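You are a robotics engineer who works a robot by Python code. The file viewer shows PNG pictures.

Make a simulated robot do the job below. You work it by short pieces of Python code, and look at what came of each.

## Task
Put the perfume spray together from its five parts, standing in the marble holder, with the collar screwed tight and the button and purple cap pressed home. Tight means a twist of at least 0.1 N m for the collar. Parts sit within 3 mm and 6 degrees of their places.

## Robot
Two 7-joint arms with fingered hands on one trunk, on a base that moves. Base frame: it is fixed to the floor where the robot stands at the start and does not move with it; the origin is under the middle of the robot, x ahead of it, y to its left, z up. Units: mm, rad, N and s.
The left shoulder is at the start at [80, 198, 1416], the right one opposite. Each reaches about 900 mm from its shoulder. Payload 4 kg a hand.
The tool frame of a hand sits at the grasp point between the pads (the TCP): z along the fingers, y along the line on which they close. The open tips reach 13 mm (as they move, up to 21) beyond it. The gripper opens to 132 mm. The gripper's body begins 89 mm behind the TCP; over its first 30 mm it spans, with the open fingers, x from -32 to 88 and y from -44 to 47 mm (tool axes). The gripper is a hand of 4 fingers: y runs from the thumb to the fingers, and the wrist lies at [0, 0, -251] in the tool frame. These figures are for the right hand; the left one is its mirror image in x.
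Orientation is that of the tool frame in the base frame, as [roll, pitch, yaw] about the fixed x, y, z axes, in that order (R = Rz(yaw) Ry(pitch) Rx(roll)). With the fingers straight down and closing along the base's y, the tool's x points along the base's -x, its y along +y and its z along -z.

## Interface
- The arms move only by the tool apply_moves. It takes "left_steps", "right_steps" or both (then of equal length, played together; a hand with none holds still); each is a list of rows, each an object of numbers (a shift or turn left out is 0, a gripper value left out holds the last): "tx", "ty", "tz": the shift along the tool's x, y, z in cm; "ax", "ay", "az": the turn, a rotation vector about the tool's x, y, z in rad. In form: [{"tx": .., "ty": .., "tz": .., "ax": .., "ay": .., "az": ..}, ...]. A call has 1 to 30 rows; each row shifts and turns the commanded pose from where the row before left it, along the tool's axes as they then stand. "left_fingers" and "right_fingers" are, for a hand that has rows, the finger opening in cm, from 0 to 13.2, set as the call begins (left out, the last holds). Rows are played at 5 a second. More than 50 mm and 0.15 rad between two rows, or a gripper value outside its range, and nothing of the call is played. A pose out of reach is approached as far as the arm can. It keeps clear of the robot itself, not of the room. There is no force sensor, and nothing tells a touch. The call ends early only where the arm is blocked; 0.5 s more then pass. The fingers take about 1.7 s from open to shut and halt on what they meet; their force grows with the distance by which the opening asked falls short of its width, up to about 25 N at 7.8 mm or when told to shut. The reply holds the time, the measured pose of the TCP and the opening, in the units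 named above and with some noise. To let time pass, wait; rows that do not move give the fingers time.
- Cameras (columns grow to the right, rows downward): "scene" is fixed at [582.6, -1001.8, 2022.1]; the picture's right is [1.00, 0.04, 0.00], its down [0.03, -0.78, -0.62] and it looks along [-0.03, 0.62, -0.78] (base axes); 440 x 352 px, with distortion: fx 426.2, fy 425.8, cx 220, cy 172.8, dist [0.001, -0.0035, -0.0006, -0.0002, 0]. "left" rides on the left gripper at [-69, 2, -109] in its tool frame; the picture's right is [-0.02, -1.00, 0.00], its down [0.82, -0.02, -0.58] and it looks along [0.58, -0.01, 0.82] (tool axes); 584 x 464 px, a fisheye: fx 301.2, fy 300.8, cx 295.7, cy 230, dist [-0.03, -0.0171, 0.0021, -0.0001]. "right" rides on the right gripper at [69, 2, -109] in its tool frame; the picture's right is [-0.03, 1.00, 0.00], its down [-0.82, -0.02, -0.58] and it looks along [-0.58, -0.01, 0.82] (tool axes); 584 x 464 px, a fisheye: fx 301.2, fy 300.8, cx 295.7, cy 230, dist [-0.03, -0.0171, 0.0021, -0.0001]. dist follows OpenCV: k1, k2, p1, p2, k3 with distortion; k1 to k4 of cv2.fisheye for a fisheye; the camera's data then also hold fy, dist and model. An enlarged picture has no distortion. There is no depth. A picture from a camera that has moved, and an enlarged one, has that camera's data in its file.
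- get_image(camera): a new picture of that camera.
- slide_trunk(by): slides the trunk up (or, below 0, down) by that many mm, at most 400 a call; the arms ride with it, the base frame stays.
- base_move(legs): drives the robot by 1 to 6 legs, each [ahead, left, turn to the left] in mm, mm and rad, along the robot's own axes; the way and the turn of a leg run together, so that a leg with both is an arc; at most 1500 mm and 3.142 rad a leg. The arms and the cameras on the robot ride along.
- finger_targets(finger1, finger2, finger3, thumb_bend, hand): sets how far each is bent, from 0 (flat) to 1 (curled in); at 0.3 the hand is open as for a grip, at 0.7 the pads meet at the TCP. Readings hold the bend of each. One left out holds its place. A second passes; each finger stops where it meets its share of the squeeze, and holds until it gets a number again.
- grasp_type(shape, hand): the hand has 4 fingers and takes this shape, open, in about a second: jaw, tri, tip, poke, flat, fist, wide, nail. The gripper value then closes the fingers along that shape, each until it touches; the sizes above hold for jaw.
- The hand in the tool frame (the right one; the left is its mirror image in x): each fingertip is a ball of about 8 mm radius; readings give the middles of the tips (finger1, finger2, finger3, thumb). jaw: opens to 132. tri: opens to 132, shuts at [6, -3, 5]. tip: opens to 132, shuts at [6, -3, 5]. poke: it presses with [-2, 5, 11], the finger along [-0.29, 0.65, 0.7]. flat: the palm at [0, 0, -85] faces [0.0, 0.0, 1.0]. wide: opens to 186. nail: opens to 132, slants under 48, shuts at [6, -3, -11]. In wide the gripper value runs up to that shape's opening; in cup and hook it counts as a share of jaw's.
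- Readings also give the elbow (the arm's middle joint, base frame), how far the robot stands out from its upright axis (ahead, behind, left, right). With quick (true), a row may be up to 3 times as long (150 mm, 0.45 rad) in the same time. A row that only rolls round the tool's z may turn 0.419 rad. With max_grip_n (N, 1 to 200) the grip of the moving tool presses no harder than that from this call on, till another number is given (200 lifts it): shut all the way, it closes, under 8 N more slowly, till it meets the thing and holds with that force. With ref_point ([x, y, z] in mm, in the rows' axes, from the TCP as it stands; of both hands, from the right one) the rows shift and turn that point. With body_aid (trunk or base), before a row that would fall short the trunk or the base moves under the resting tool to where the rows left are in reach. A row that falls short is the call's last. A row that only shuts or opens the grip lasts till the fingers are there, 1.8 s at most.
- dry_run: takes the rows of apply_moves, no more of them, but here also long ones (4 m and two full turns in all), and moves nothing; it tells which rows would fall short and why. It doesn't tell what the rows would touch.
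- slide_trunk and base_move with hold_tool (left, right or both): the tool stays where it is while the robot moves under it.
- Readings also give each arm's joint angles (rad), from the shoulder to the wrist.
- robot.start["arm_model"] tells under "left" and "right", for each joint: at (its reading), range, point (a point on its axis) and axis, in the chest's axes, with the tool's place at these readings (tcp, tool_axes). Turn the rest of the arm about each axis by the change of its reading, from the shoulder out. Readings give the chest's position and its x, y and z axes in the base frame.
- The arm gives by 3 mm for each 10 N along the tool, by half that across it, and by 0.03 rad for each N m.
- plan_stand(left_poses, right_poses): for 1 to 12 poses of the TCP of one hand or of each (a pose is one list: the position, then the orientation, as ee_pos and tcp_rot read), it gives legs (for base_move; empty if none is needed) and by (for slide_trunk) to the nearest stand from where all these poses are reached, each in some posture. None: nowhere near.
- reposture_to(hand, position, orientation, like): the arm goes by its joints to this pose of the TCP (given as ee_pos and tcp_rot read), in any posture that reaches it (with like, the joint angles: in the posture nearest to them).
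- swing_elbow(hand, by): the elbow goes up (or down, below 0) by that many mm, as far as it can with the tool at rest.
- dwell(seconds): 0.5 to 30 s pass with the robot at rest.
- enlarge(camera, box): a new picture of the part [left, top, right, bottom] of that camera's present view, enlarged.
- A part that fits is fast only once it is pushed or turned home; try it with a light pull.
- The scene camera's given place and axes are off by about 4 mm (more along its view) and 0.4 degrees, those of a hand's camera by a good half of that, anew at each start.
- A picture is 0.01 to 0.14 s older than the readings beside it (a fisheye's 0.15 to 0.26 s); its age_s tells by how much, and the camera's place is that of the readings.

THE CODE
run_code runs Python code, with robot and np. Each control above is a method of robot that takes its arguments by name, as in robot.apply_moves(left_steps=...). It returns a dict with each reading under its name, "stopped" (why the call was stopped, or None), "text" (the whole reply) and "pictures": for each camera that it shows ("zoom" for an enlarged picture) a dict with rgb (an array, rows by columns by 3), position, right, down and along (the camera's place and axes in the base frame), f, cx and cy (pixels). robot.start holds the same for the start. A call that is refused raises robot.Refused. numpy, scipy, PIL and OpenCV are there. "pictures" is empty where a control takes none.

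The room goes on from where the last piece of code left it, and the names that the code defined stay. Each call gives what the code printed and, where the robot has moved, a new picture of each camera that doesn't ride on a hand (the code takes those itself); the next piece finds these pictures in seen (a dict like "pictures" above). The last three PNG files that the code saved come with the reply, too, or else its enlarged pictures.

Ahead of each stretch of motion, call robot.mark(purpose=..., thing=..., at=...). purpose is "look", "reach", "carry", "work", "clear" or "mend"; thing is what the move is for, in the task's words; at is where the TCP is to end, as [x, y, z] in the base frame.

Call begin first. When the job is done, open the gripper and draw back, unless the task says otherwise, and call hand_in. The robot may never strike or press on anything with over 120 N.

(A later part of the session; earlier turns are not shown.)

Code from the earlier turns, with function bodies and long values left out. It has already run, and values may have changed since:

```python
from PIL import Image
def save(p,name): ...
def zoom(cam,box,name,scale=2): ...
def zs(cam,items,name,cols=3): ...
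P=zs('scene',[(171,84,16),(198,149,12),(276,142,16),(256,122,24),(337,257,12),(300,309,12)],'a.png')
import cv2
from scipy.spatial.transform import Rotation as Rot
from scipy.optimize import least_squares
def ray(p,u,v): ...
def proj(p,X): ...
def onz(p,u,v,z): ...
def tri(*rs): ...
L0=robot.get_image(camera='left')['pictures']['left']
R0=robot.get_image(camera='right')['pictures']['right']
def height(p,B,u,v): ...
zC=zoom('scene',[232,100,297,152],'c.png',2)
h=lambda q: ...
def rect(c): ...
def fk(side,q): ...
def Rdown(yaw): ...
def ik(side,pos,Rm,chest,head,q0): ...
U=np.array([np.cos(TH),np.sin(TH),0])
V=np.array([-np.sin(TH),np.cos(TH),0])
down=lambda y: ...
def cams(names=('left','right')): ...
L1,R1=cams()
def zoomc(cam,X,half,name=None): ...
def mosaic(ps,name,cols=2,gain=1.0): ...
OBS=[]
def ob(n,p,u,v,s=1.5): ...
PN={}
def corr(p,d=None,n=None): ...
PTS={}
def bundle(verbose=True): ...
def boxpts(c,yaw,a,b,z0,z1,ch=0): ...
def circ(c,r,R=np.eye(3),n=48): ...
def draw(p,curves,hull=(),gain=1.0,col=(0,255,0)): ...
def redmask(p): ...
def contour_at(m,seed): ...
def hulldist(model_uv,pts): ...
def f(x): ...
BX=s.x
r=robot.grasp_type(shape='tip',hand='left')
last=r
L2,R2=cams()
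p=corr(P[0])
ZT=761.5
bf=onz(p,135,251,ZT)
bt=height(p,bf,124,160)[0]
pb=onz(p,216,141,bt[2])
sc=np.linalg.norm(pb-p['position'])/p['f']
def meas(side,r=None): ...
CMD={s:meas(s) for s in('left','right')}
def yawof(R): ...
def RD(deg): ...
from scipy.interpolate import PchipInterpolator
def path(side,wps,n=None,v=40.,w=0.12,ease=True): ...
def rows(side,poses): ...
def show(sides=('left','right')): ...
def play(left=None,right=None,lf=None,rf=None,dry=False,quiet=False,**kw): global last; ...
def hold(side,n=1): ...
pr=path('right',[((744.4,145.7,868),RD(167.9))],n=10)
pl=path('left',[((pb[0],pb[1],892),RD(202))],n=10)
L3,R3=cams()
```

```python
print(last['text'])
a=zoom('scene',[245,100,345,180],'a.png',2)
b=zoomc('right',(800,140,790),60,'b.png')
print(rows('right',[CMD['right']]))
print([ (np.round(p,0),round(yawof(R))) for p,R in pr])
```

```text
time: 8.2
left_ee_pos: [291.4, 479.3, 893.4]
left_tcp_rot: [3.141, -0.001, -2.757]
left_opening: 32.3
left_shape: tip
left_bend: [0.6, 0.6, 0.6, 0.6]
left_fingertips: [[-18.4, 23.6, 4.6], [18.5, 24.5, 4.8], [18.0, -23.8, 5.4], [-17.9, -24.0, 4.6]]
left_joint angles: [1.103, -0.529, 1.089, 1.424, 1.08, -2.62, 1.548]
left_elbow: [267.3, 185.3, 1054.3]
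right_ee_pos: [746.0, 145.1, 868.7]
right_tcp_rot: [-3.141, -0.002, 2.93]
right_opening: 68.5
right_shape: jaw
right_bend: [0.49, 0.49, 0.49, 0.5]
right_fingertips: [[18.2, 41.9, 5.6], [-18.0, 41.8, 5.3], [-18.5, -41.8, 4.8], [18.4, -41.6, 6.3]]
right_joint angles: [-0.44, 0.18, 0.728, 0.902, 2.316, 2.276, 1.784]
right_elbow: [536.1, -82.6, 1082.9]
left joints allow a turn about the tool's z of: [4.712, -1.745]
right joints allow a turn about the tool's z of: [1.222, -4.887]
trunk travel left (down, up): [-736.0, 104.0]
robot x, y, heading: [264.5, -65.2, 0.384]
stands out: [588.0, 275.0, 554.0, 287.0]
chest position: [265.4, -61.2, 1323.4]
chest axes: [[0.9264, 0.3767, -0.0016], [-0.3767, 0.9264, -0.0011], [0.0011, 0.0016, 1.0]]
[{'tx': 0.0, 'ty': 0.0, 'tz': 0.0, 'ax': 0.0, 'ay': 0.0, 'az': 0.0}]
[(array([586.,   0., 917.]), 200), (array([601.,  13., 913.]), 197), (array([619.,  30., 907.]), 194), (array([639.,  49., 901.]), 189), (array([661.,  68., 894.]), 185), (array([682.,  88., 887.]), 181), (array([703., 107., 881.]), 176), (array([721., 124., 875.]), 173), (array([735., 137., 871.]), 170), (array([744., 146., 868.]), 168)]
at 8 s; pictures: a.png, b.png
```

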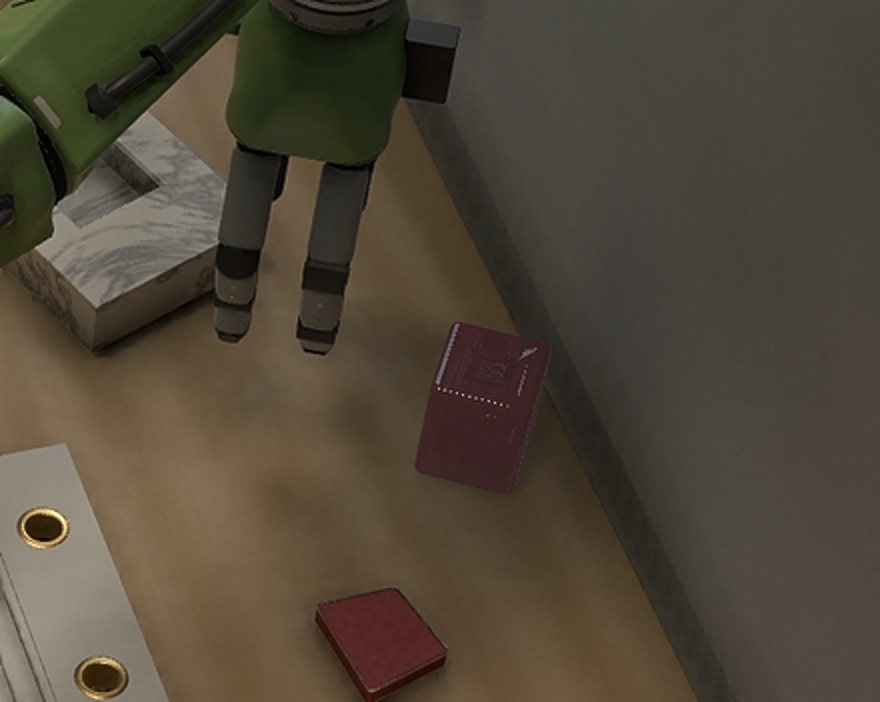

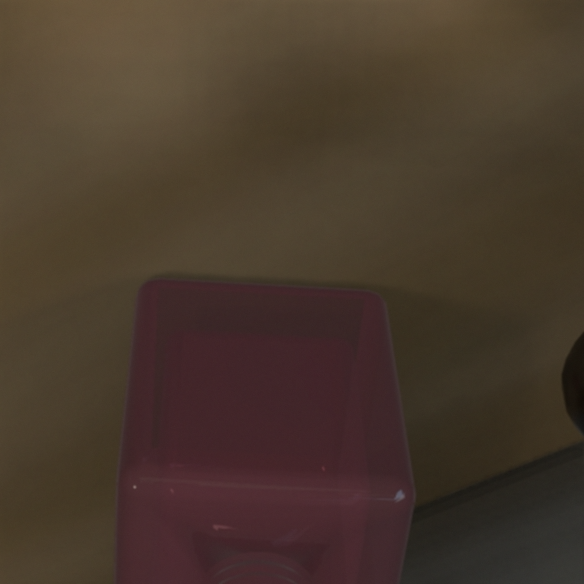

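```python
b1=zoomc('right',(828,128,795),55); s1=zoomc('scene',(828,128,795),16)
mosaic([b1,s1],'a.png',2,gain=2.2)
Image.fromarray(np.clip(np.asarray(s1['rgb']).astype(float)*2.5,0,255).astype(np.uint8)).resize((880,702),Image.BICUBIC).save('b.png')
print(b1['age_s'],s1['age_s'])
```

```text
0.191 0.11
at 8 s; pictures: a.png, b.png
```

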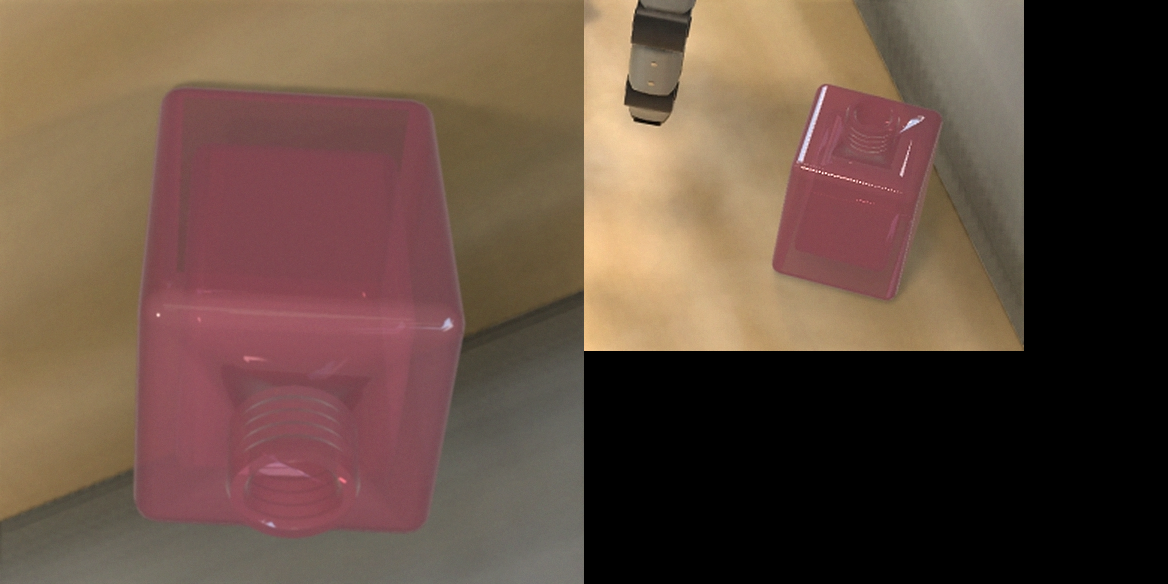

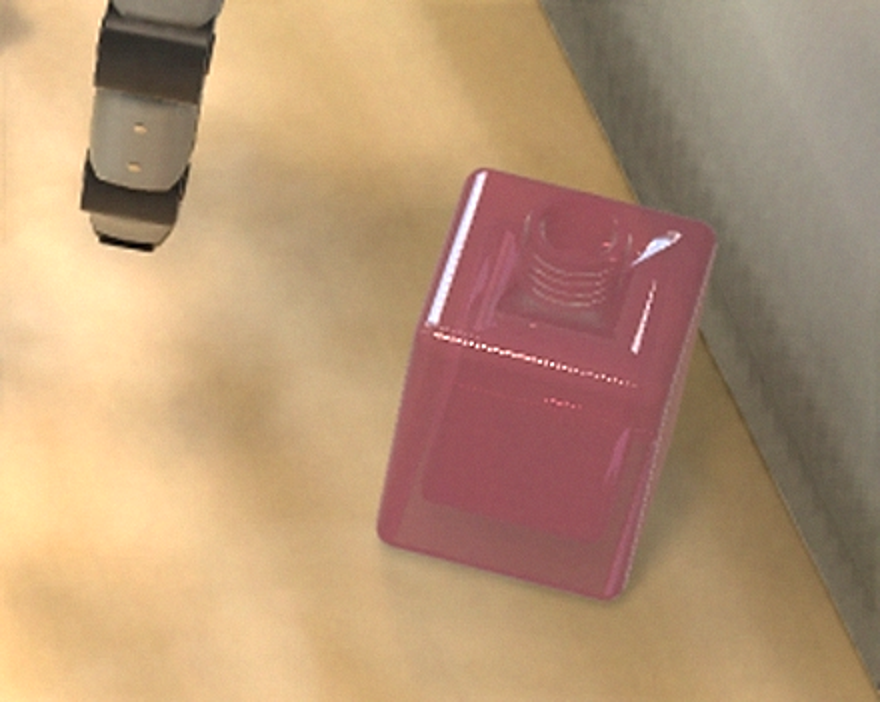

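```python
def fitbottle(views,x0,free=(0,1,2),thr=-4):
    cons=[contour_at(redmask(p)>thr,s)[::4] for p,s in views]
    def full(y):
        x=np.array(x0,float); x[list(free)]=y; return x
    def f(y):
        x=full(y); M=boxpts(x[:2],x[2],x[3],x[4],x[5],x[6],1.5)
        return np.concatenate([hulldist(proj(corr(p),M),c)+0.5 for (p,_),c in zip(views,cons)])
    s=least_squares(f,np.array(x0)[list(free)],loss='cauchy',x_scale=np.array([1,1,.02,1,1,1,1])[list(free)]); x=full(s.x); print(x,np.degrees(x[2]),np.median(np.abs(s.fun))); return x
vs=[(b1,(290,220)),(s1,(260,220))]
x0=np.r_[828,128,BX[2:]]
fitbottle(vs[:1],x0);fitbottle(vs[1:],x0); fitbottle(vs[:1],x0,(0,1,2,5,6))
BX2=fitbottle(vs,x0,(0,1,2,5,6)); M=boxpts(BX2[:2],*BX2[2:],1.5)
mosaic([draw(p,[circ([BX2[0],BX2[1],830],9)],[M],1.8) for p,_ in vs],'a.png',2)
print('u of bottle',np.dot(BX2[:2],U[:2]))
q=corr(s1); print('table back',[np.dot(onz(q,*a,761.5),U) for a in ((270,0),(440,350))])
q=corr(b1); print('table back',[np.dot(onz(q,*a,761.5),U) for a in ((0,521),(584,291))])
w=zoom('scene',[220,20,340,116],'b.png',2); w['cam']='scene'; w['stamp']=('scene',0)
Image.fromarray(np.clip(np.asarray(R1['rgb']).astype(float)*2,0,255).astype(np.uint8)).resize((1168,928),Image.BICUBIC).save('c.png')
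```

```text
[837.9  127.86  -0.26  44.44  44.44 760.79 817.66] -14.720947522202657 7.486735537571747
[838.   128.24  -0.29  44.44  44.44 760.79 817.66] -16.87960804223281 0.3916673319746451
[833.96 127.45  -0.3   44.44  44.44 765.45 821.75] -17.242423452522672 2.0772553773260825
[837.28 126.29  -0.3   44.44  44.44 759.96 818.67] -17.121258750763047 5.323255819891017
u of bottle 840.5764953629982
table back [np.float64(886.489930343445), np.float64(886.7539950274081)]
table back [np.float64(884.7333463892136), np.float64(885.6834713437291)]
at 8 s; pictures: a.png, b.png, c.png
```

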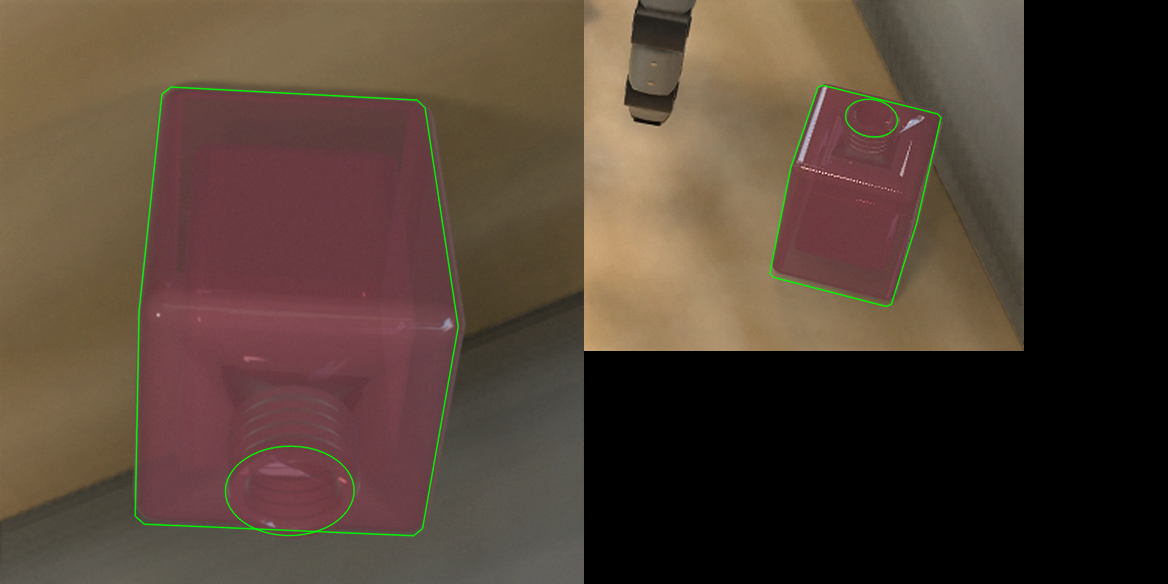

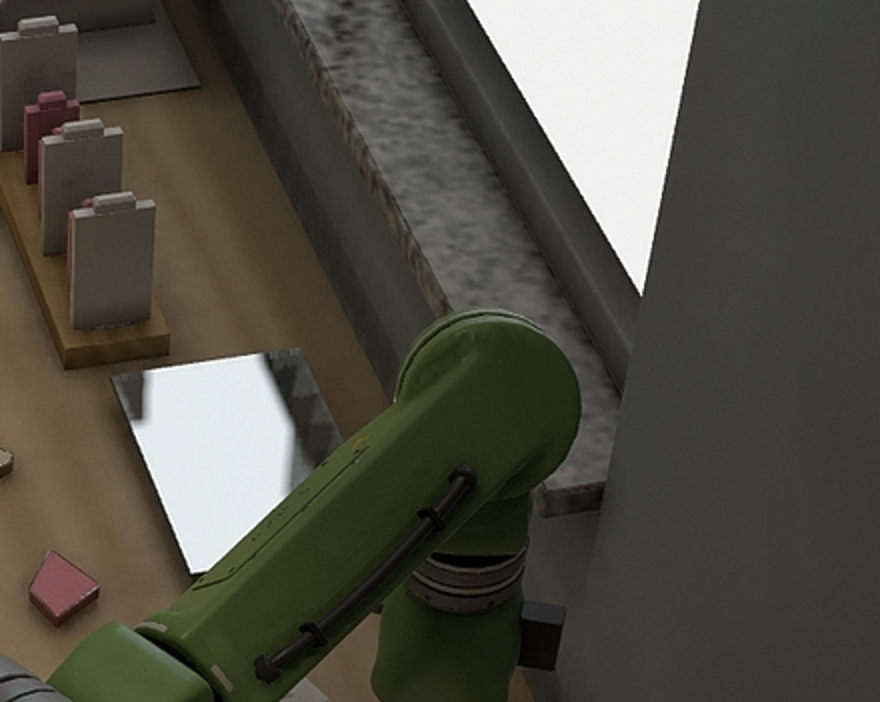

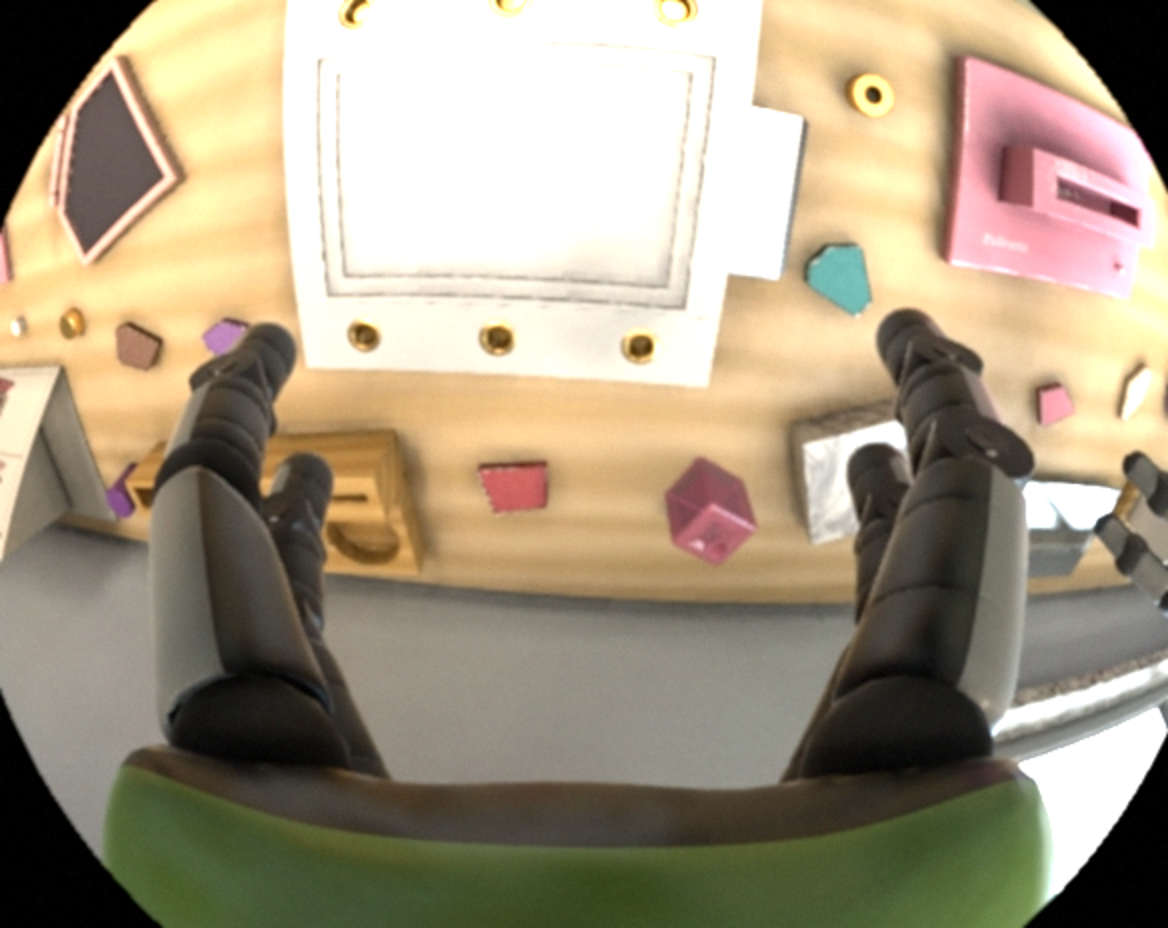

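```python
def uz_line(p,uv):
    o,d=ray(corr(p),*uv); return np.array([o@U,o[2],0]),np.array([d@U,d[2],0])/np.hypot(d@U,d[2])
def cross2(a,b):
    t=np.linalg.solve(np.c_[a[1][:2],-b[1][:2]],b[0][:2]-a[0][:2]); return a[0][:2]+t[0]*a[1][:2]
for sp in ((291,0),(452,310),(546,489)):
    for rp in ((1010/2,704/2),(1160/2,666/2)):
        print(cross2(uz_line(w,h(sp)),uz_line(R1,rp)),end=' ')
    print()
zs_=cross2(uz_line(w,h((546,489))),uz_line(R1,(505,352)))[1]
print('sill end',[ (onz(corr(w),*h(a),zs_)@U,onz(corr(w),*h(a),zs_)@V) for a in ((546,489),(604,486))])
def redmask(p):
    a=cv2.GaussianBlur(np.asarray(p['rgb']).astype(float),(0,0),1.5); return 100*(a[...,0]+a[...,2]-2*a[...,1])/(a.sum(2)/3+1)
m=redmask(b1); print(m[200,290],m[120,290],m[50,290],m[560,100],m[450,520],m[400,430],m[300,450]); m=redmask(s1); print(m[220,260],m[300,100],m[100,400],m[120,320])
x0=np.r_[838,128,-0.29,BX[3:]]
a=fitbottle(vs[:1],x0,thr=20);fitbottle(vs[1:],x0,thr=20); c=fitbottle(vs[:1],x0,(0,1,2,5,6),thr=20); BX2=fitbottle(vs,x0,(0,1,2,5,6),thr=20)
M=boxpts(BX2[:2],*BX2[2:],1.5)
mosaic([draw(p,[circ([BX2[0],BX2[1],830],9)],[M],1.8) for p,_ in vs],'a.png',2)
```

```text
[873.6  911.63] [866.37 925.44] 
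[874.18 911.32] [866.92 925.15] 
[875.23 910.75] [867.94 924.62] 
sill end [(np.float64(875.228985690763), np.float64(108.06118909627553)), (np.float64(906.9163861540072), np.float64(103.27744988493176))]
67.07211745854232 40.68230161504215 -9.206815314582643 -6.28573165582138 -5.378746042358356 55.91236541103684 51.97435684549617
65.99206852090558 -6.25393315064632 -2.3636685565918074 64.12058017749682
[837.95 127.    -0.31  44.44  44.44 760.79 817.66] -17.507382524052638 4.511089504848968
[837.92 128.19  -0.3   44.44  44.44 760.79 817.66] -17.349472870147196 0.3855909788116243
[834.3  127.3   -0.3   44.44  44.44 764.84 821.  ] -17.36345115445194 0.38290562836277786
[837.46 127.04  -0.3   44.44  44.44 760.02 818.26] -17.42938364092357 0.6774543350118165
at 8 s; pictures: a.png
```

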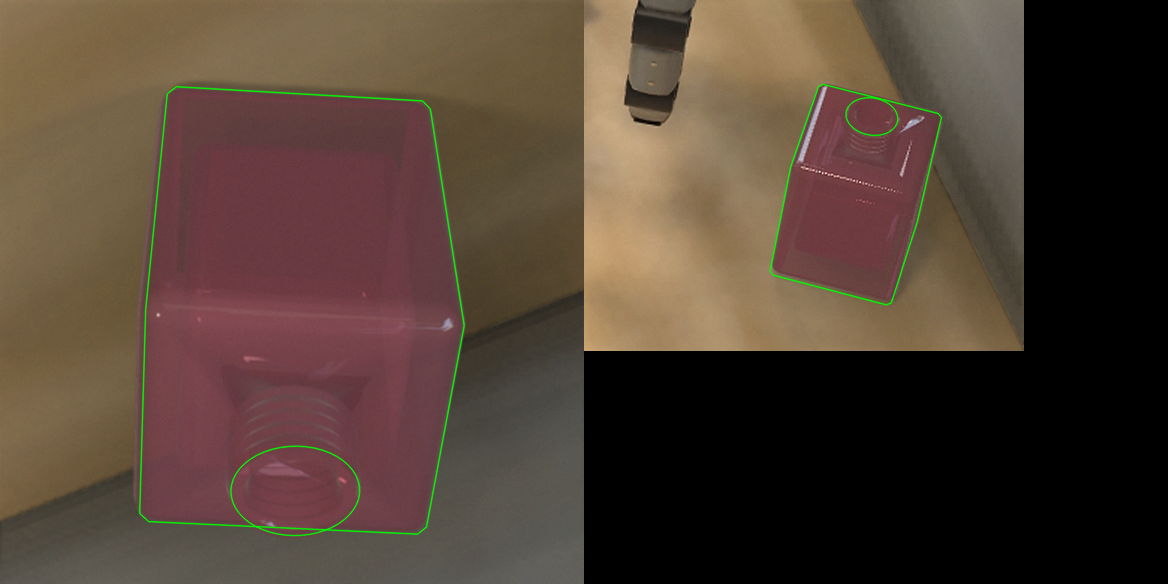

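```python
Image.fromarray(np.clip(np.asarray(R1['rgb'])[300:420,484:584].astype(float)*1.5,0,255).astype(np.uint8)).resize((700,840),Image.BICUBIC).save('a.png')
h3=zoomc('right',(664,235,791),70); p3=zoomc('left',(292,479,828),40)
mosaic([h3,p3],'b.png',2,1.3)
f3r=zoomc('right',CMD['right'][0]+[0,0,-5],115); f3l=zoomc('left',CMD['left'][0]+[0,0,-5],90)
def tipsW(side,r=None):
    r=last if r is None else r
    p,R=meas(side,r); return p+np.array(r[side+'_fingertips'])@R.T
def ball(p,c,r):
    d=c-corr(p)['position']; d/=np.linalg.norm(d); a=np.cross(d,[0.3,0.5,0.8]);a/=np.linalg.norm(a); return circ(c,r,np.c_[a,np.cross(d,a),d])
mosaic([draw(p,[ball(p,t,8) for t in tipsW(s)],gain=2) for p,s in ((f3r,'right'),(f3l,'left'))],'c.png')
```

```text
at 8 s; pictures: a.png, b.png, c.png
```

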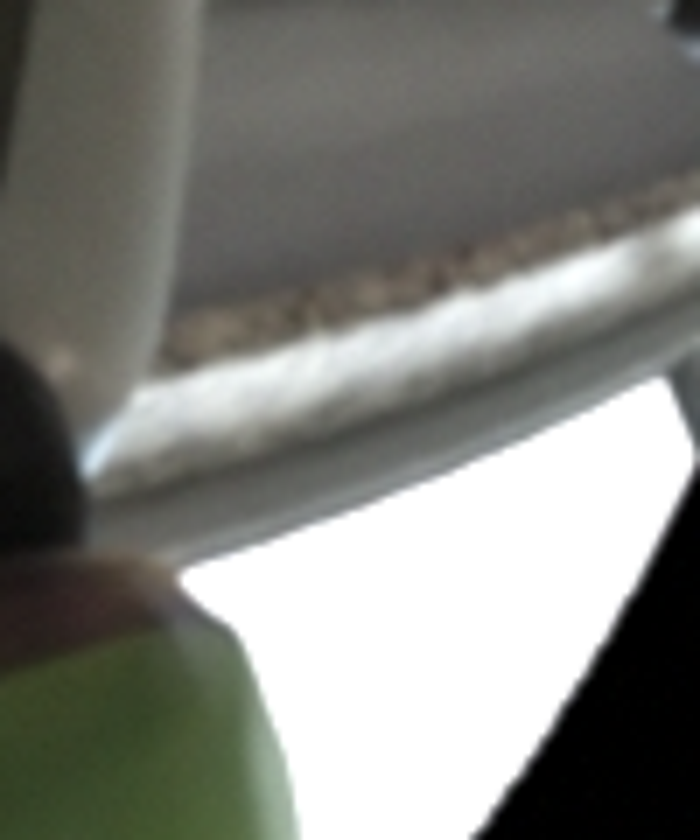

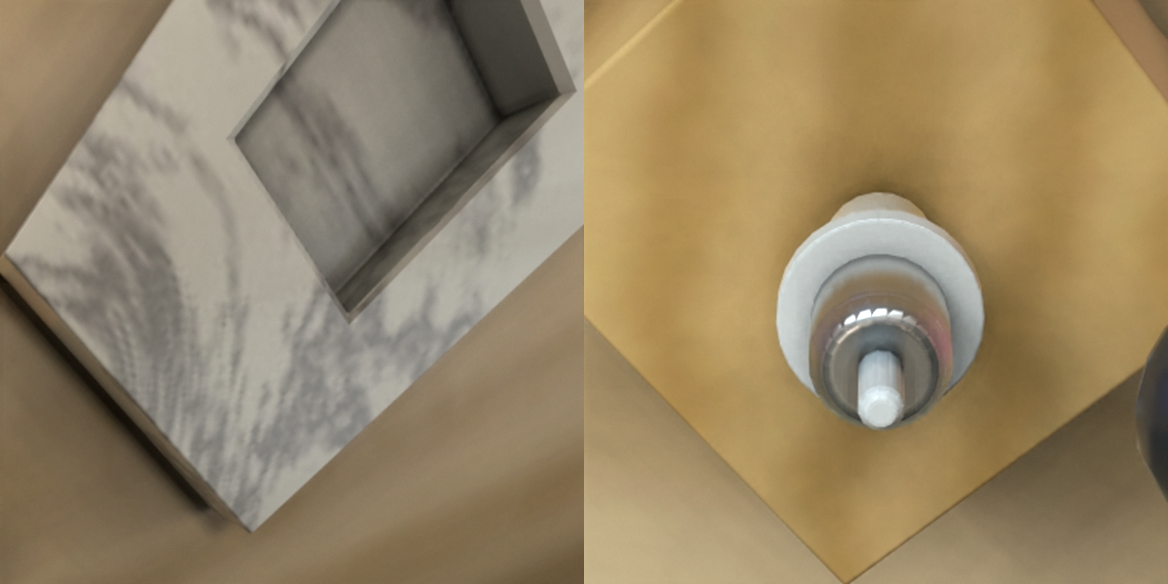

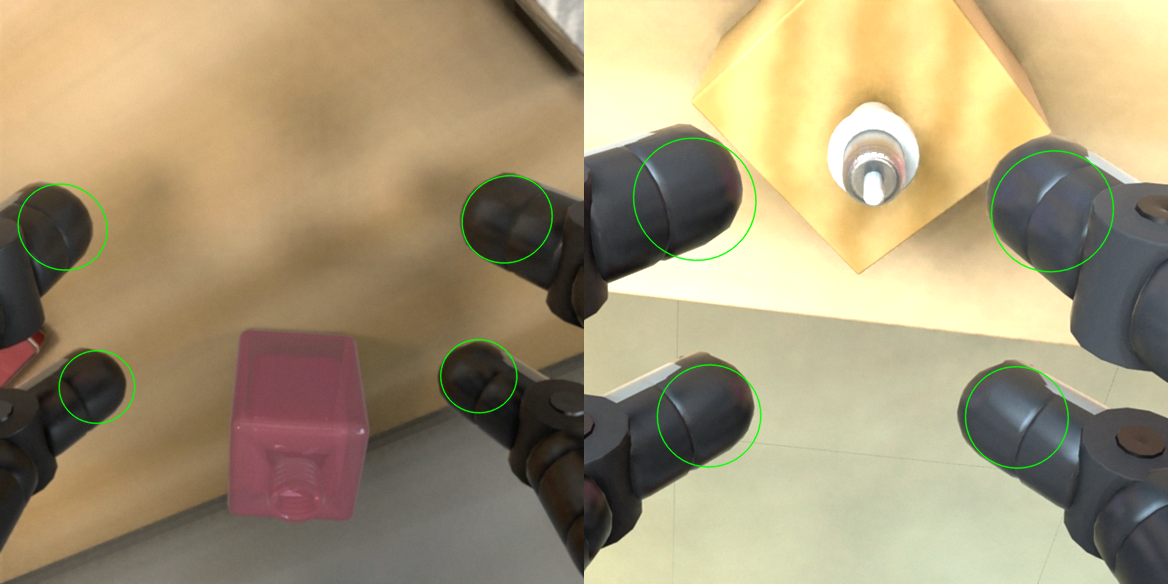

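```python
for rp in ((512.1,352.7),(540.6,343.5),(569.2,333.8)): print(cross2(uz_line(w,h((452,310))),uz_line(R1,rp)))
ob('hD',h3,5,256);ob('hC',h3,251,532);ob('pD',h3,227,138);ob('pC',h3,350,324);ob('pB',h3,577,92)
ob('pBf',h3,500,119,3);ob('pBf',zC,*h((323,235)),1.5)
ob('neck2',b1,293,492,3);ob('neck2',s1,872-584,117,2)
ob('stem',p3,880-584,410,2);ob('stem',P[0],209.6,61,1)
ob('blkN',f3l,859-584,273,1.5);ob('blkN',P[0],124,160,1.5);ob('blkN',p3,846-584,583,3)
OBS[:]=[o for o in OBS if o[0]!='blkN']
q=corr(f3l); print([onz(q,*a,808.6) for a in ((859-584,273),(692-584,101),(1052-584,131))])
q=corr(P[0]); print([onz(q,*a,808.6) for a in ((124,160),(316,125))])
bundle()
rect([PTS[n] for n in ('hA','hB','hC','hD')]);rect([PTS[n] for n in ('pA','pB','pC','pD')])
fitbottle(vs[:1],x0,(0,1,2,5,6),thr=20); BX2=fitbottle(vs,x0,(0,1,2,3,4,5,6),thr=20)
```

```text
[870.33 918.65]
[873.   913.56]
[873.8  912.03]
[array([255.87, 466.07, 808.6 ]), array([280.47, 515.86, 808.6 ]), array([305.64, 441.35, 808.6 ])]
[array([256.8 , 465.48, 808.6 ]), array([331.6 , 490.51, 808.6 ])]
button [ 793.8  -513.    772.19] [1.78 1.82 2.69]
cap [ 924.79 -341.83  801.85] [1.91 1.7  2.68]
cardfoot [ 824.73 -439.98  763.43] [2.12 2.08 3.02]
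collar [437.47 115.84 776.34] [1.37 1.25 2.18]
gold [ 770.57 -414.31  775.3 ] [1.69 1.66 2.55]
hA [581.73 291.39 792.87] [1.39 1.4  2.37]
hB [660.83 351.89 792.26] [1.4  1.48 2.53]
hC [745.   240.57 792.75] [1.44 1.36 2.31]
hD [665.89 180.26 793.51] [1.32 1.27 2.19]
hDf [666.37 179.95 764.36] [1.81 2.65 3.94]
neck [743.86 147.09 830.97] [1.47 1.48 2.32]
neck2 [837.01 127.64 830.78] [1.54 1.4  2.22]
org [ 867.75 -309.43  821.92] [1.8  1.54 2.5 ]
pA [628.15 270.89 792.99] [1.38 1.38 2.34]
pB [668.1  301.66 794.05] [1.36 1.39 2.27]
pBf [667.71 298.7  776.99] [1.45 3.47 4.7 ]
pC [698.39 261.96 792.29] [1.39 1.36 2.29]
pD [658.06 230.59 793.77] [1.34 1.3  2.24]
stem [292.77 478.89 849.83] [1.58 1.45 2.42]
scene [-2.6   0.39 -2.51] [ 0.1  -0.18 -0.07]
left [ 0.21 -0.74  2.52] [ 0.01 -0.05  0.01]
right [ 1.57  1.95 -0.25] [ 0.07  0.09 -0.02]
bad [('cap', ('right', 0), array([-2.5, -0.5]))]
 centre [663.36 266.03 792.85] sides [np.float64(99.6), np.float64(139.6), np.float64(99.5), np.float64(139.4)] angles [np.float64(37.4), np.float64(-52.9), np.float64(-142.7), np.float64(127.1)]
 centre [663.17 266.28 793.28] sides [np.float64(50.4), np.float64(50.0), np.float64(51.1), np.float64(50.2)] angles [np.float64(37.6), np.float64(-52.6), np.float64(-142.1), np.float64(126.6)]
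[834.82 127.94  -0.3   44.44  44.44 764.72 820.85] -17.335328772994366 0.38438143311134354
[836.75 127.52  -0.3   44.41  45.03 761.65 819.12] -17.353449734635863 0.4039518133509432
at 8 s; pictures: none, as the robot has not moved
```

```python
def RT(yaw,tilt): return RD(yaw)@Rot.from_euler('y',-np.radians(tilt)).as_matrix()
Rg=RT(162.65,20); Cg=np.array([836.6,127.5,803]); Pg=Cg-Rg@[0,0,5]
pre=Pg-Rg@[0,0,38]; print(Pg,pre)
pr=path('right',[(pre,Rg)],n=6)
play(right=pr+[(Pg,Rg)],dry=True)
robot.mark(purpose='reach',thing='perfume bottle',at=list(map(float,Pg)))
play(right=pr,rf=57)
b2=zoomc('right',Cg,110); s2=zoomc('scene',Cg+[0,0,20],24)
M=boxpts(BX2[:2],BX2[2],45,45,762,819,2)
mosaic([draw(b2,[ball(b2,t,8) for t in tipsW('right')],[M],1.8),draw(s2,[],[M],1.8)],'a.png')
```

```text
[834.97 128.01 807.7 ] [822.56 131.89 843.41]
every row is in reach
right fingertips at the last pose, as now bent (base frame): [[833.0, 172.0, 797.0], [865.0, 162.0, 809.0], [840.0, 82.0, 809.0], [808.0, 91.0, 796.0]]
t 9.9 stopped None
right pos [823.2 131.6 844.3] yaw 162.66 err [ 0.64 -0.29  0.89] rot err [-0.05 -0.04  0.  ] open 56.2 bend [0.53, 0.53, 0.53, 0.53] 
    tips [[18.1, 36.3, 4.8], [-18.1, 35.9, 4.9], [-18.2, -36.2, 4.1], [17.9, -36.1, 4.9]] q [-0.464, 0.258, 0.545, 0.916, 2.204, 1.915, 2.082]
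at 10 s; pictures: scene, a.png
```

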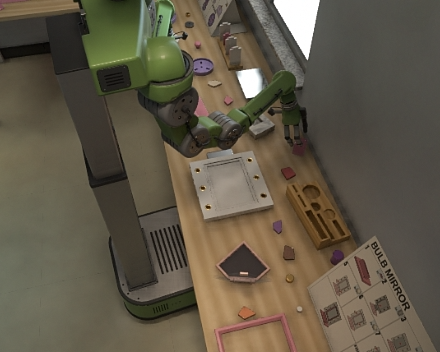

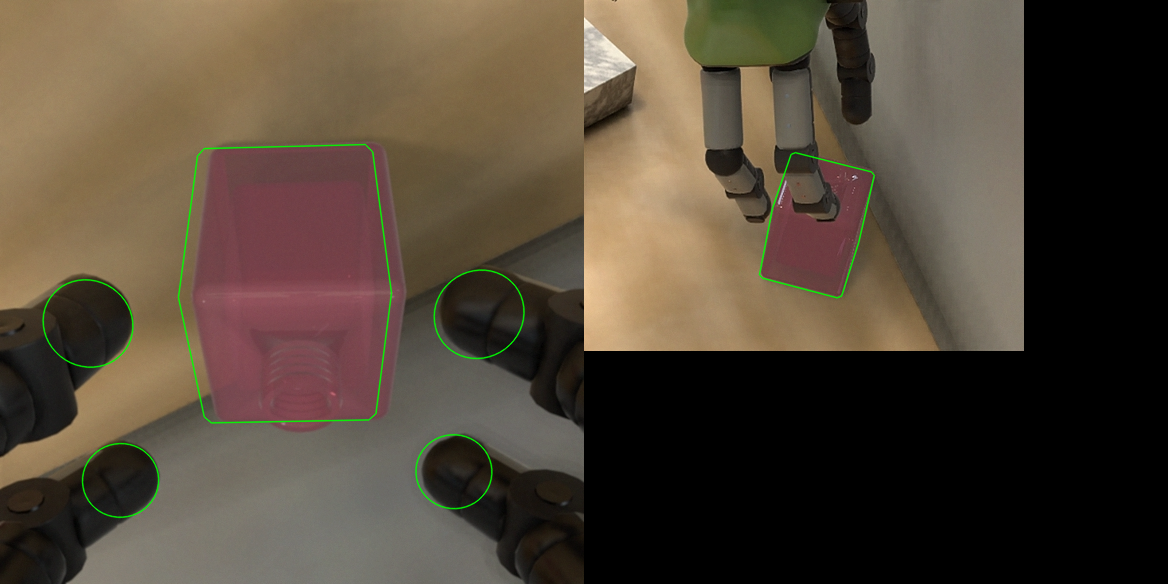

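```python
b2b=zoomc('right',Cg,110); print(b2b['age_s'],b2b['position'],b2['position'],b2['age_s'])
xx=np.r_[BX2[:3],45,45,762,819]
def fitbottle(views,x0,free=(0,1,2),thr=20,ch=2.0):
    cons=[contour_at(redmask(p)>thr,s)[::4] for p,s in views]
    def full(y):
        x=np.array(x0,float); x[list(free)]=y; return x
    def f(y):
        x=full(y); M=boxpts(x[:2],x[2],x[3],x[4],x[5],x[6],ch)
        return np.concatenate([hulldist(proj(corr(p),M),c)+0.5 for (p,_),c in zip(views,cons)])
    s=least_squares(f,np.array(x0)[list(free)],loss='cauchy',x_scale=np.array([1,1,.02,1,1,1,1])[list(free)]); x=full(s.x); print(x,np.degrees(x[2]),np.median(np.abs(s.fun))); return x
for p in (b2,b2b): fitbottle([(p,(290,220))],xx); x3=fitbottle([(p,(290,220))],xx,(0,1,2,5,6))
print(PN)
p,R=meas('right'); 
for q in (b2b,): print('cam in tool',R.T@(q['position']-p), R.T@(corr(q)['position']-p))
```

```text
0.191 [725.7 164.1 922.5] [725.7 164.1 922.5] 0.191
[837.38 130.54  -0.3   45.    45.   762.   819.  ] -17.00999750009493 0.45709022434724034
[837.56 130.49  -0.3   45.    45.   761.49 819.23] -17.025429920023747 0.3509805150983425
[837.36 130.55  -0.3   45.    45.   762.   819.  ] -17.01844444034516 0.4784371495099151
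[837.6  130.47  -0.3   45.    45.   761.36 819.17] -17.051884290709324 0.3475652180566442
{('left', 0): array([ 0.09, -0.01,  0.  , -0.  , -0.  ,  0.  ]), ('left', 2.5): array([-0.22, -0.03, -0.06,  0.  ,  0.  , -0.  ]), ('right', 0): array([ 0.08, -0.11, -0.24, -0.  ,  0.  , -0.  ]), ('right', 2.5): array([-0.13,  0.2 ,  0.6 ,  0.  ,  0.  ,  0.  ]), ('left', 8.2): array([ 0.13, -0.02, -0.05, -0.  , -0.  ,  0.  ]), ('right', 8.2): array([ 0.09, -0.01, -0.2 , -0.  , -0.  , -0.  ])}
cam in tool [  69.71    1.9  -108.69] [  68.23    3.44 -110.02]
at 10 s; pictures: 100_zoom.png
```

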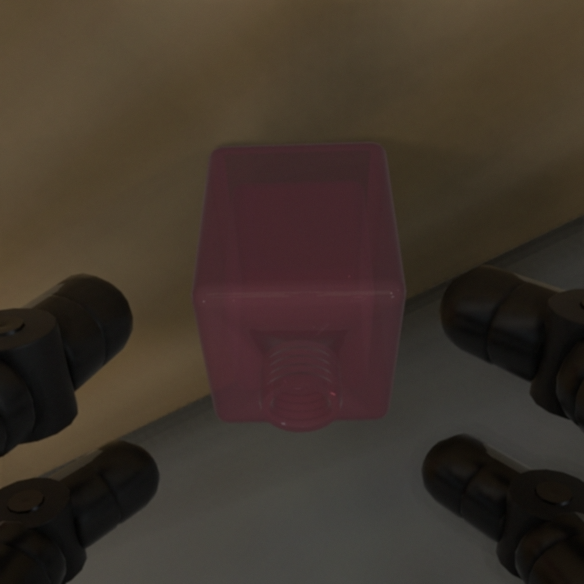

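```python
last=robot.dwell(seconds=0.5); show(['right'])
b2c=zoomc('right',Cg,110); s2c=zoomc('scene',Cg+[0,0,10],16); print(b2c['age_s'],b2c['position'])
x3=fitbottle([(b2c,(290,220))],xx,(0,1,2,5,6))
def edgefit_overlay(p,x): return draw(p,[ball(p,t,8) for t in tipsW('right')],[boxpts(x[:2],*x[2:],2)],2.2)
im=edgefit_overlay(s2c,xx); Image.fromarray(im).resize((880,702),Image.BICUBIC).save('a.png')
```

```text
right pos [823.  131.8 844.3] yaw 162.66 err [ 0.44 -0.09  0.89] rot err [-0.05 -0.04  0.  ] open 56.2 bend [0.53, 0.53, 0.53, 0.53] 
    tips [[18.1, 36.3, 4.8], [-18.1, 35.9, 4.9], [-18.2, -36.2, 4.1], [17.9, -36.1, 4.9]] q [-0.464, 0.258, 0.546, 0.918, 2.204, 1.913, 2.082]
0.167 [725.4 164.1 922.5]
[837.09 130.35  -0.3   45.    45.   760.8  818.75] -17.01465549086037 0.2941011847337265
at 10 s; pictures: scene, a.png
```

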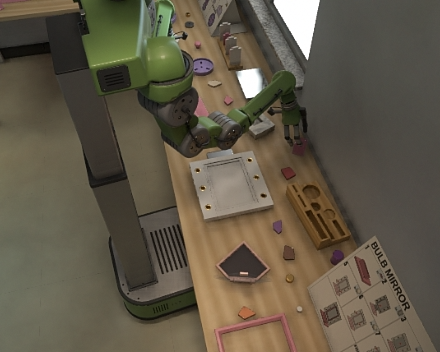

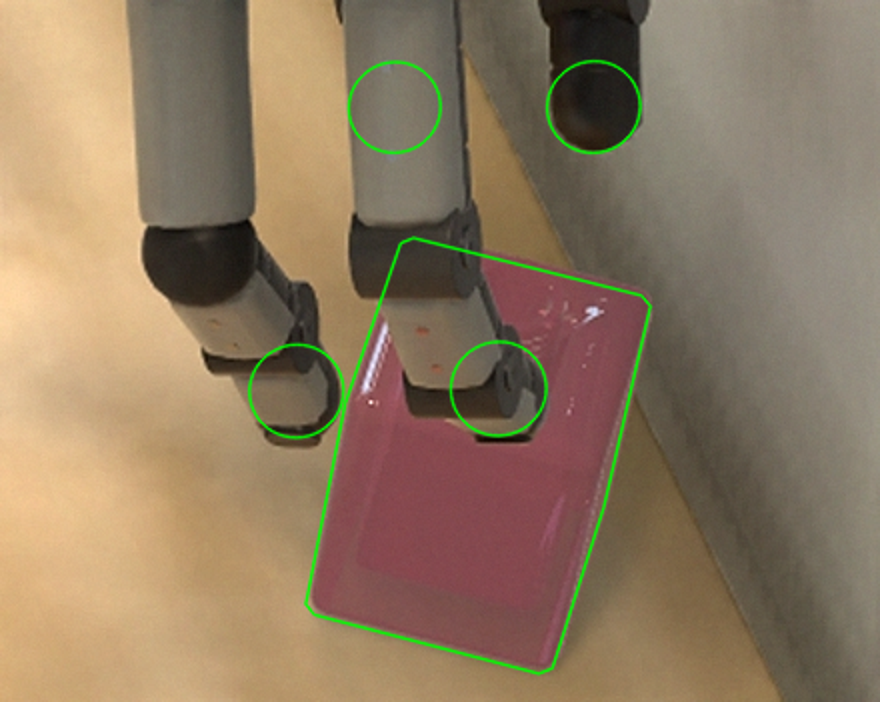

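```python
Rg=RT(163.0,20); Cg=np.array([836.7,130.1,802.5]); Pg=Cg-Rg@[0,0,5]
play(right=path('right',[(Pg,Rg)],n=4),quiet=True)
b3=zoomc('right',Cg,110); x3=fitbottle([(b3,(290,220))],xx,(0,1,2,5,6)); show(['right'])
p,R=meas('right'); print('bottle axis at tip height, tool frame',R.T@(np.r_[x3[:2],802.5]-p))
mosaic([edgefit_overlay(b3,x3),zoomc('scene',Cg+[0,0,10],16)],'a.png')
```

```text
[837.77 129.96  -0.3   45.    45.   759.3  816.89] -17.00945826236061 0.42426807177551495
right pos [835.6 132.9 807.3] yaw 162.72 err [0.54 2.3  0.1 ] rot err [-0.24  0.08 -0.37] open 56.2 bend [0.53, 0.53, 0.53, 0.53] 
    tips [[18.1, 36.3, 4.8], [-18.1, 35.9, 4.9], [-18.2, -36.2, 4.1], [17.9, -36.1, 4.9]] q [-0.445, 0.337, 0.424, 0.848, 2.279, 1.761, 2.173]
bottle axis at tip height, tool frame [-1.12 -2.13  5.53]
at 12 s; pictures: scene, a.png
```

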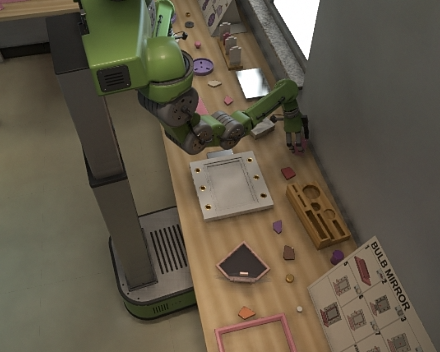

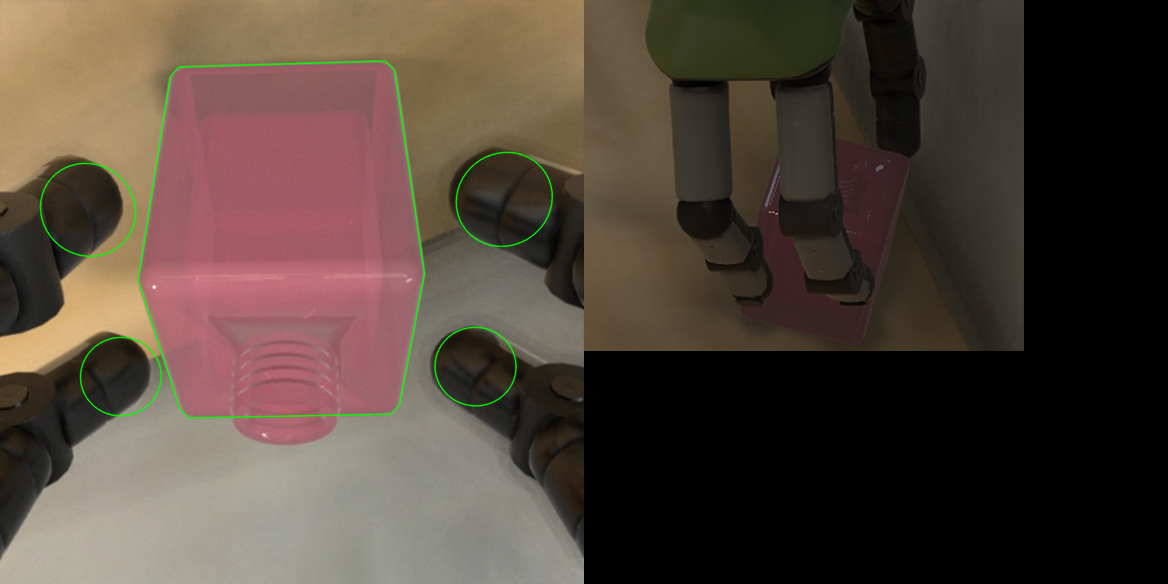

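```python
def camM(p): return Rot.from_matrix(np.array([p['right'],p['down'],p['along']]).T).as_matrix()
PAIRS={'left':[],'right':[]}
def addpair(side,p,pos,rot):
    R=Rot.from_euler('xyz',rot).as_matrix(); PAIRS[side].append(np.r_[R.T@(p['position']-np.array(pos)),Rot.from_matrix(R.T@camM(p)).as_rotvec()])
for s,p,pos,rot in (('left',L0,[376.4,261.4,973.1],[3.139,0.003,-3.141]),('right',R0,[311.0,-67.7,1010.1],[3.141,0.002,3.141]),
  ('left',L1,[516.6,321.1,973.6],[3.141,-0.003,-2.757]),('right',R1,[579.6,-7.6,1010.1],[-3.141,-0.003,-2.756]),
  ('left',L2,[514.3,320.9,883.5],[3.141,-0.001,-2.757]),('right',R2,[576.9,-8.7,920.4],[-3.141,-0.001,-2.756]),
  ('left',L3,[291.4,479.3,893.4],[3.141,-0.001,-2.757]),('right',R3,[746.0,145.1,868.7],[-3.141,-0.002,2.93])): addpair(s,p,pos,rot)
addpair('right',b3,last['right_ee_pos'],last['right_tcp_rot'])
np.set_printoptions(precision=4)
for s in PAIRS: print(np.array(PAIRS[s]))
np.set_printoptions(precision=2)
ch=np.array(last['chest position']); CA=np.array(last['chest axes']).T
x,R,_=fk('right',np.array(last['right_joint angles'])); print('fk',ch+CA@x,'cmd',CMD['right'][0],'cam',b3['position']-CMD['right'][1]@[69,2,-109])
```

```text
[[ -70.7278    3.1398 -108.5805   -0.4794    0.4932   -1.5388]
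 [ -69.0987    2.6032 -108.5063   -0.4786    0.4902   -1.5419]
 [ -70.8712    1.6499 -108.67     -0.4782    0.4914   -1.5421]
 [ -70.8389    2.6338 -107.8694   -0.4773    0.489    -1.5419]]
[[  69.0797    0.8244 -110.4379   -0.4754   -0.4882    1.5396]
 [  70.1287   -0.0063 -108.2901   -0.4756   -0.4898    1.5412]
 [  69.1479    0.5468 -108.5312   -0.4789   -0.4889    1.5402]
 [  70.0757    0.8853 -109.0606   -0.4793   -0.4917    1.5399]
 [  69.9      -0.7351 -108.4379   -0.4792   -0.4883    1.5405]]
fk [834.8  131.07 807.2 ] cmd [835.06 130.6  807.2 ] cam [834.47 131.43 806.47]
at 12 s; pictures: none, as the robot has not moved
```

```python
play(right=hold('right',1),rf=0,max_grip_n=18)
b4=zoomc('right',Cg,110); x4=fitbottle([(b4,(290,220))],xx,(0,1,2,5,6))
mosaic([draw(b4,[],[boxpts(x4[:2],*x4[2:],2)],2.0),draw(zoomc('scene',Cg+[0,0,10],16),[],gain=2.2)],'a.png')
```

```text
t 13.5 stopped None
right pos [836.1 131.6 808.6] yaw 162.72 err [1.04 1.   1.4 ] rot err [-0.08 -0.15 -0.29] open 41.4 bend [0.58, 0.58, 0.58, 0.57] 
    tips [[17.5, 28.2, 4.8], [-17.5, 28.4, 4.6], [-18.6, -27.9, 5.4], [18.3, -27.7, 4.9]] q [-0.445, 0.335, 0.426, 0.848, 2.279, 1.761, 2.171]
[838.33 131.44  -0.31  45.    45.   763.01 820.75] -17.71932159542787 0.4735062565375756
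at 14 s; pictures: scene, a.png
```

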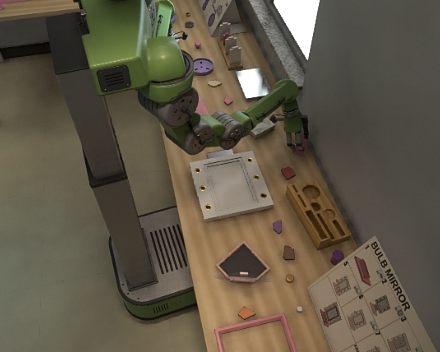

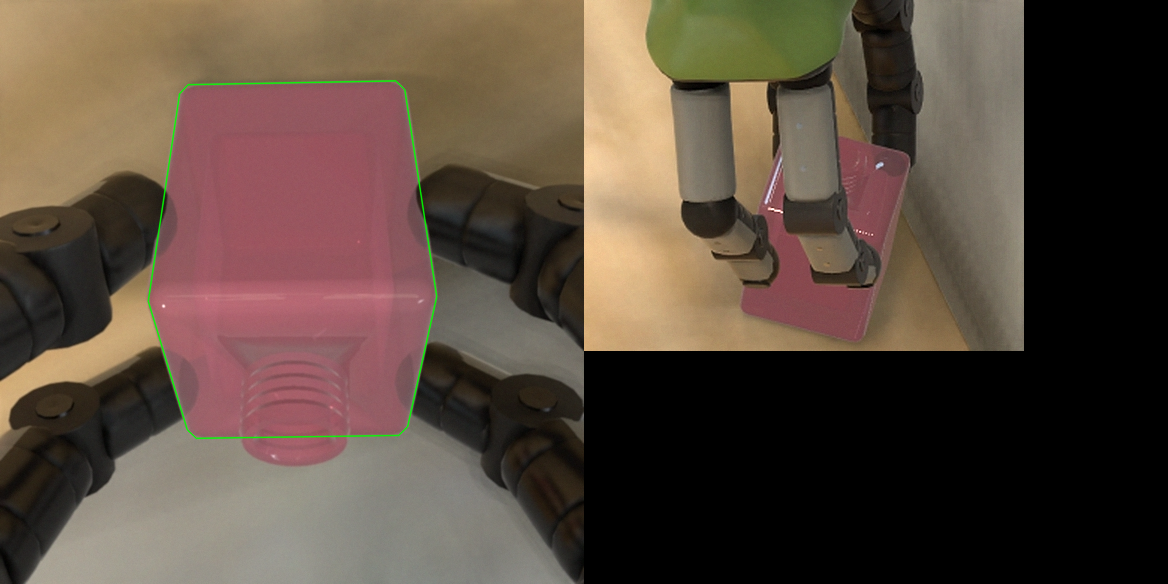

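```python
Bt=CMD['right'][1].T@(np.r_[x4[:2],762.5]-CMD['right'][0]); print('bottle foot in tool',Bt)
Rp=RT(217.8,20); foot=np.array([663.3,266.2,806]); Ph=foot-Rp@Bt
pr=path('right',[(Pg+[-6,1,28],Rg),(Pg+[-45,30,56],RT(175,20)),(Ph+[20,-18,8],RT(212,20)),(Ph,Rp)],n=13)
play(right=pr,dry=True)
robot.mark(purpose='carry',thing='perfume bottle',at=list(map(float,Ph-[0,0,30])))
play(right=pr)
b5=zoomc('right',foot+[0,0,5],120); s5=zoomc('scene',foot+[0,0,10],18); R5=cams(['right'])[0]
mosaic([draw(b5,[],gain=1.6),draw(s5,[],gain=2)],'a.png'); save(R5,'b.png')
```

```text
bottle foot in tool [12.59  1.76 42.99]
every row is in reach
right fingertips at the last pose, as now bent (base frame): [[633.0, 275.0, 840.0], [660.0, 296.0, 852.0], [694.0, 251.0, 852.0], [667.0, 231.0, 840.0]]
t 16.5 stopped None
right pos [661.7 263.8 851.5] yaw 217.91 err [-0.41  0.75  0.8 ] rot err [-0.06  0.03  0.09] open 41.4 bend [0.58, 0.58, 0.58, 0.57] 
    tips [[17.5, 28.2, 4.8], [-17.5, 28.4, 4.6], [-18.6, -27.9, 5.4], [18.3, -27.7, 4.9]] q [-0.782, 0.098, 0.632, 1.052, 2.423, 1.78, 1.513]
at 17 s; pictures: scene, a.png, b.png
```

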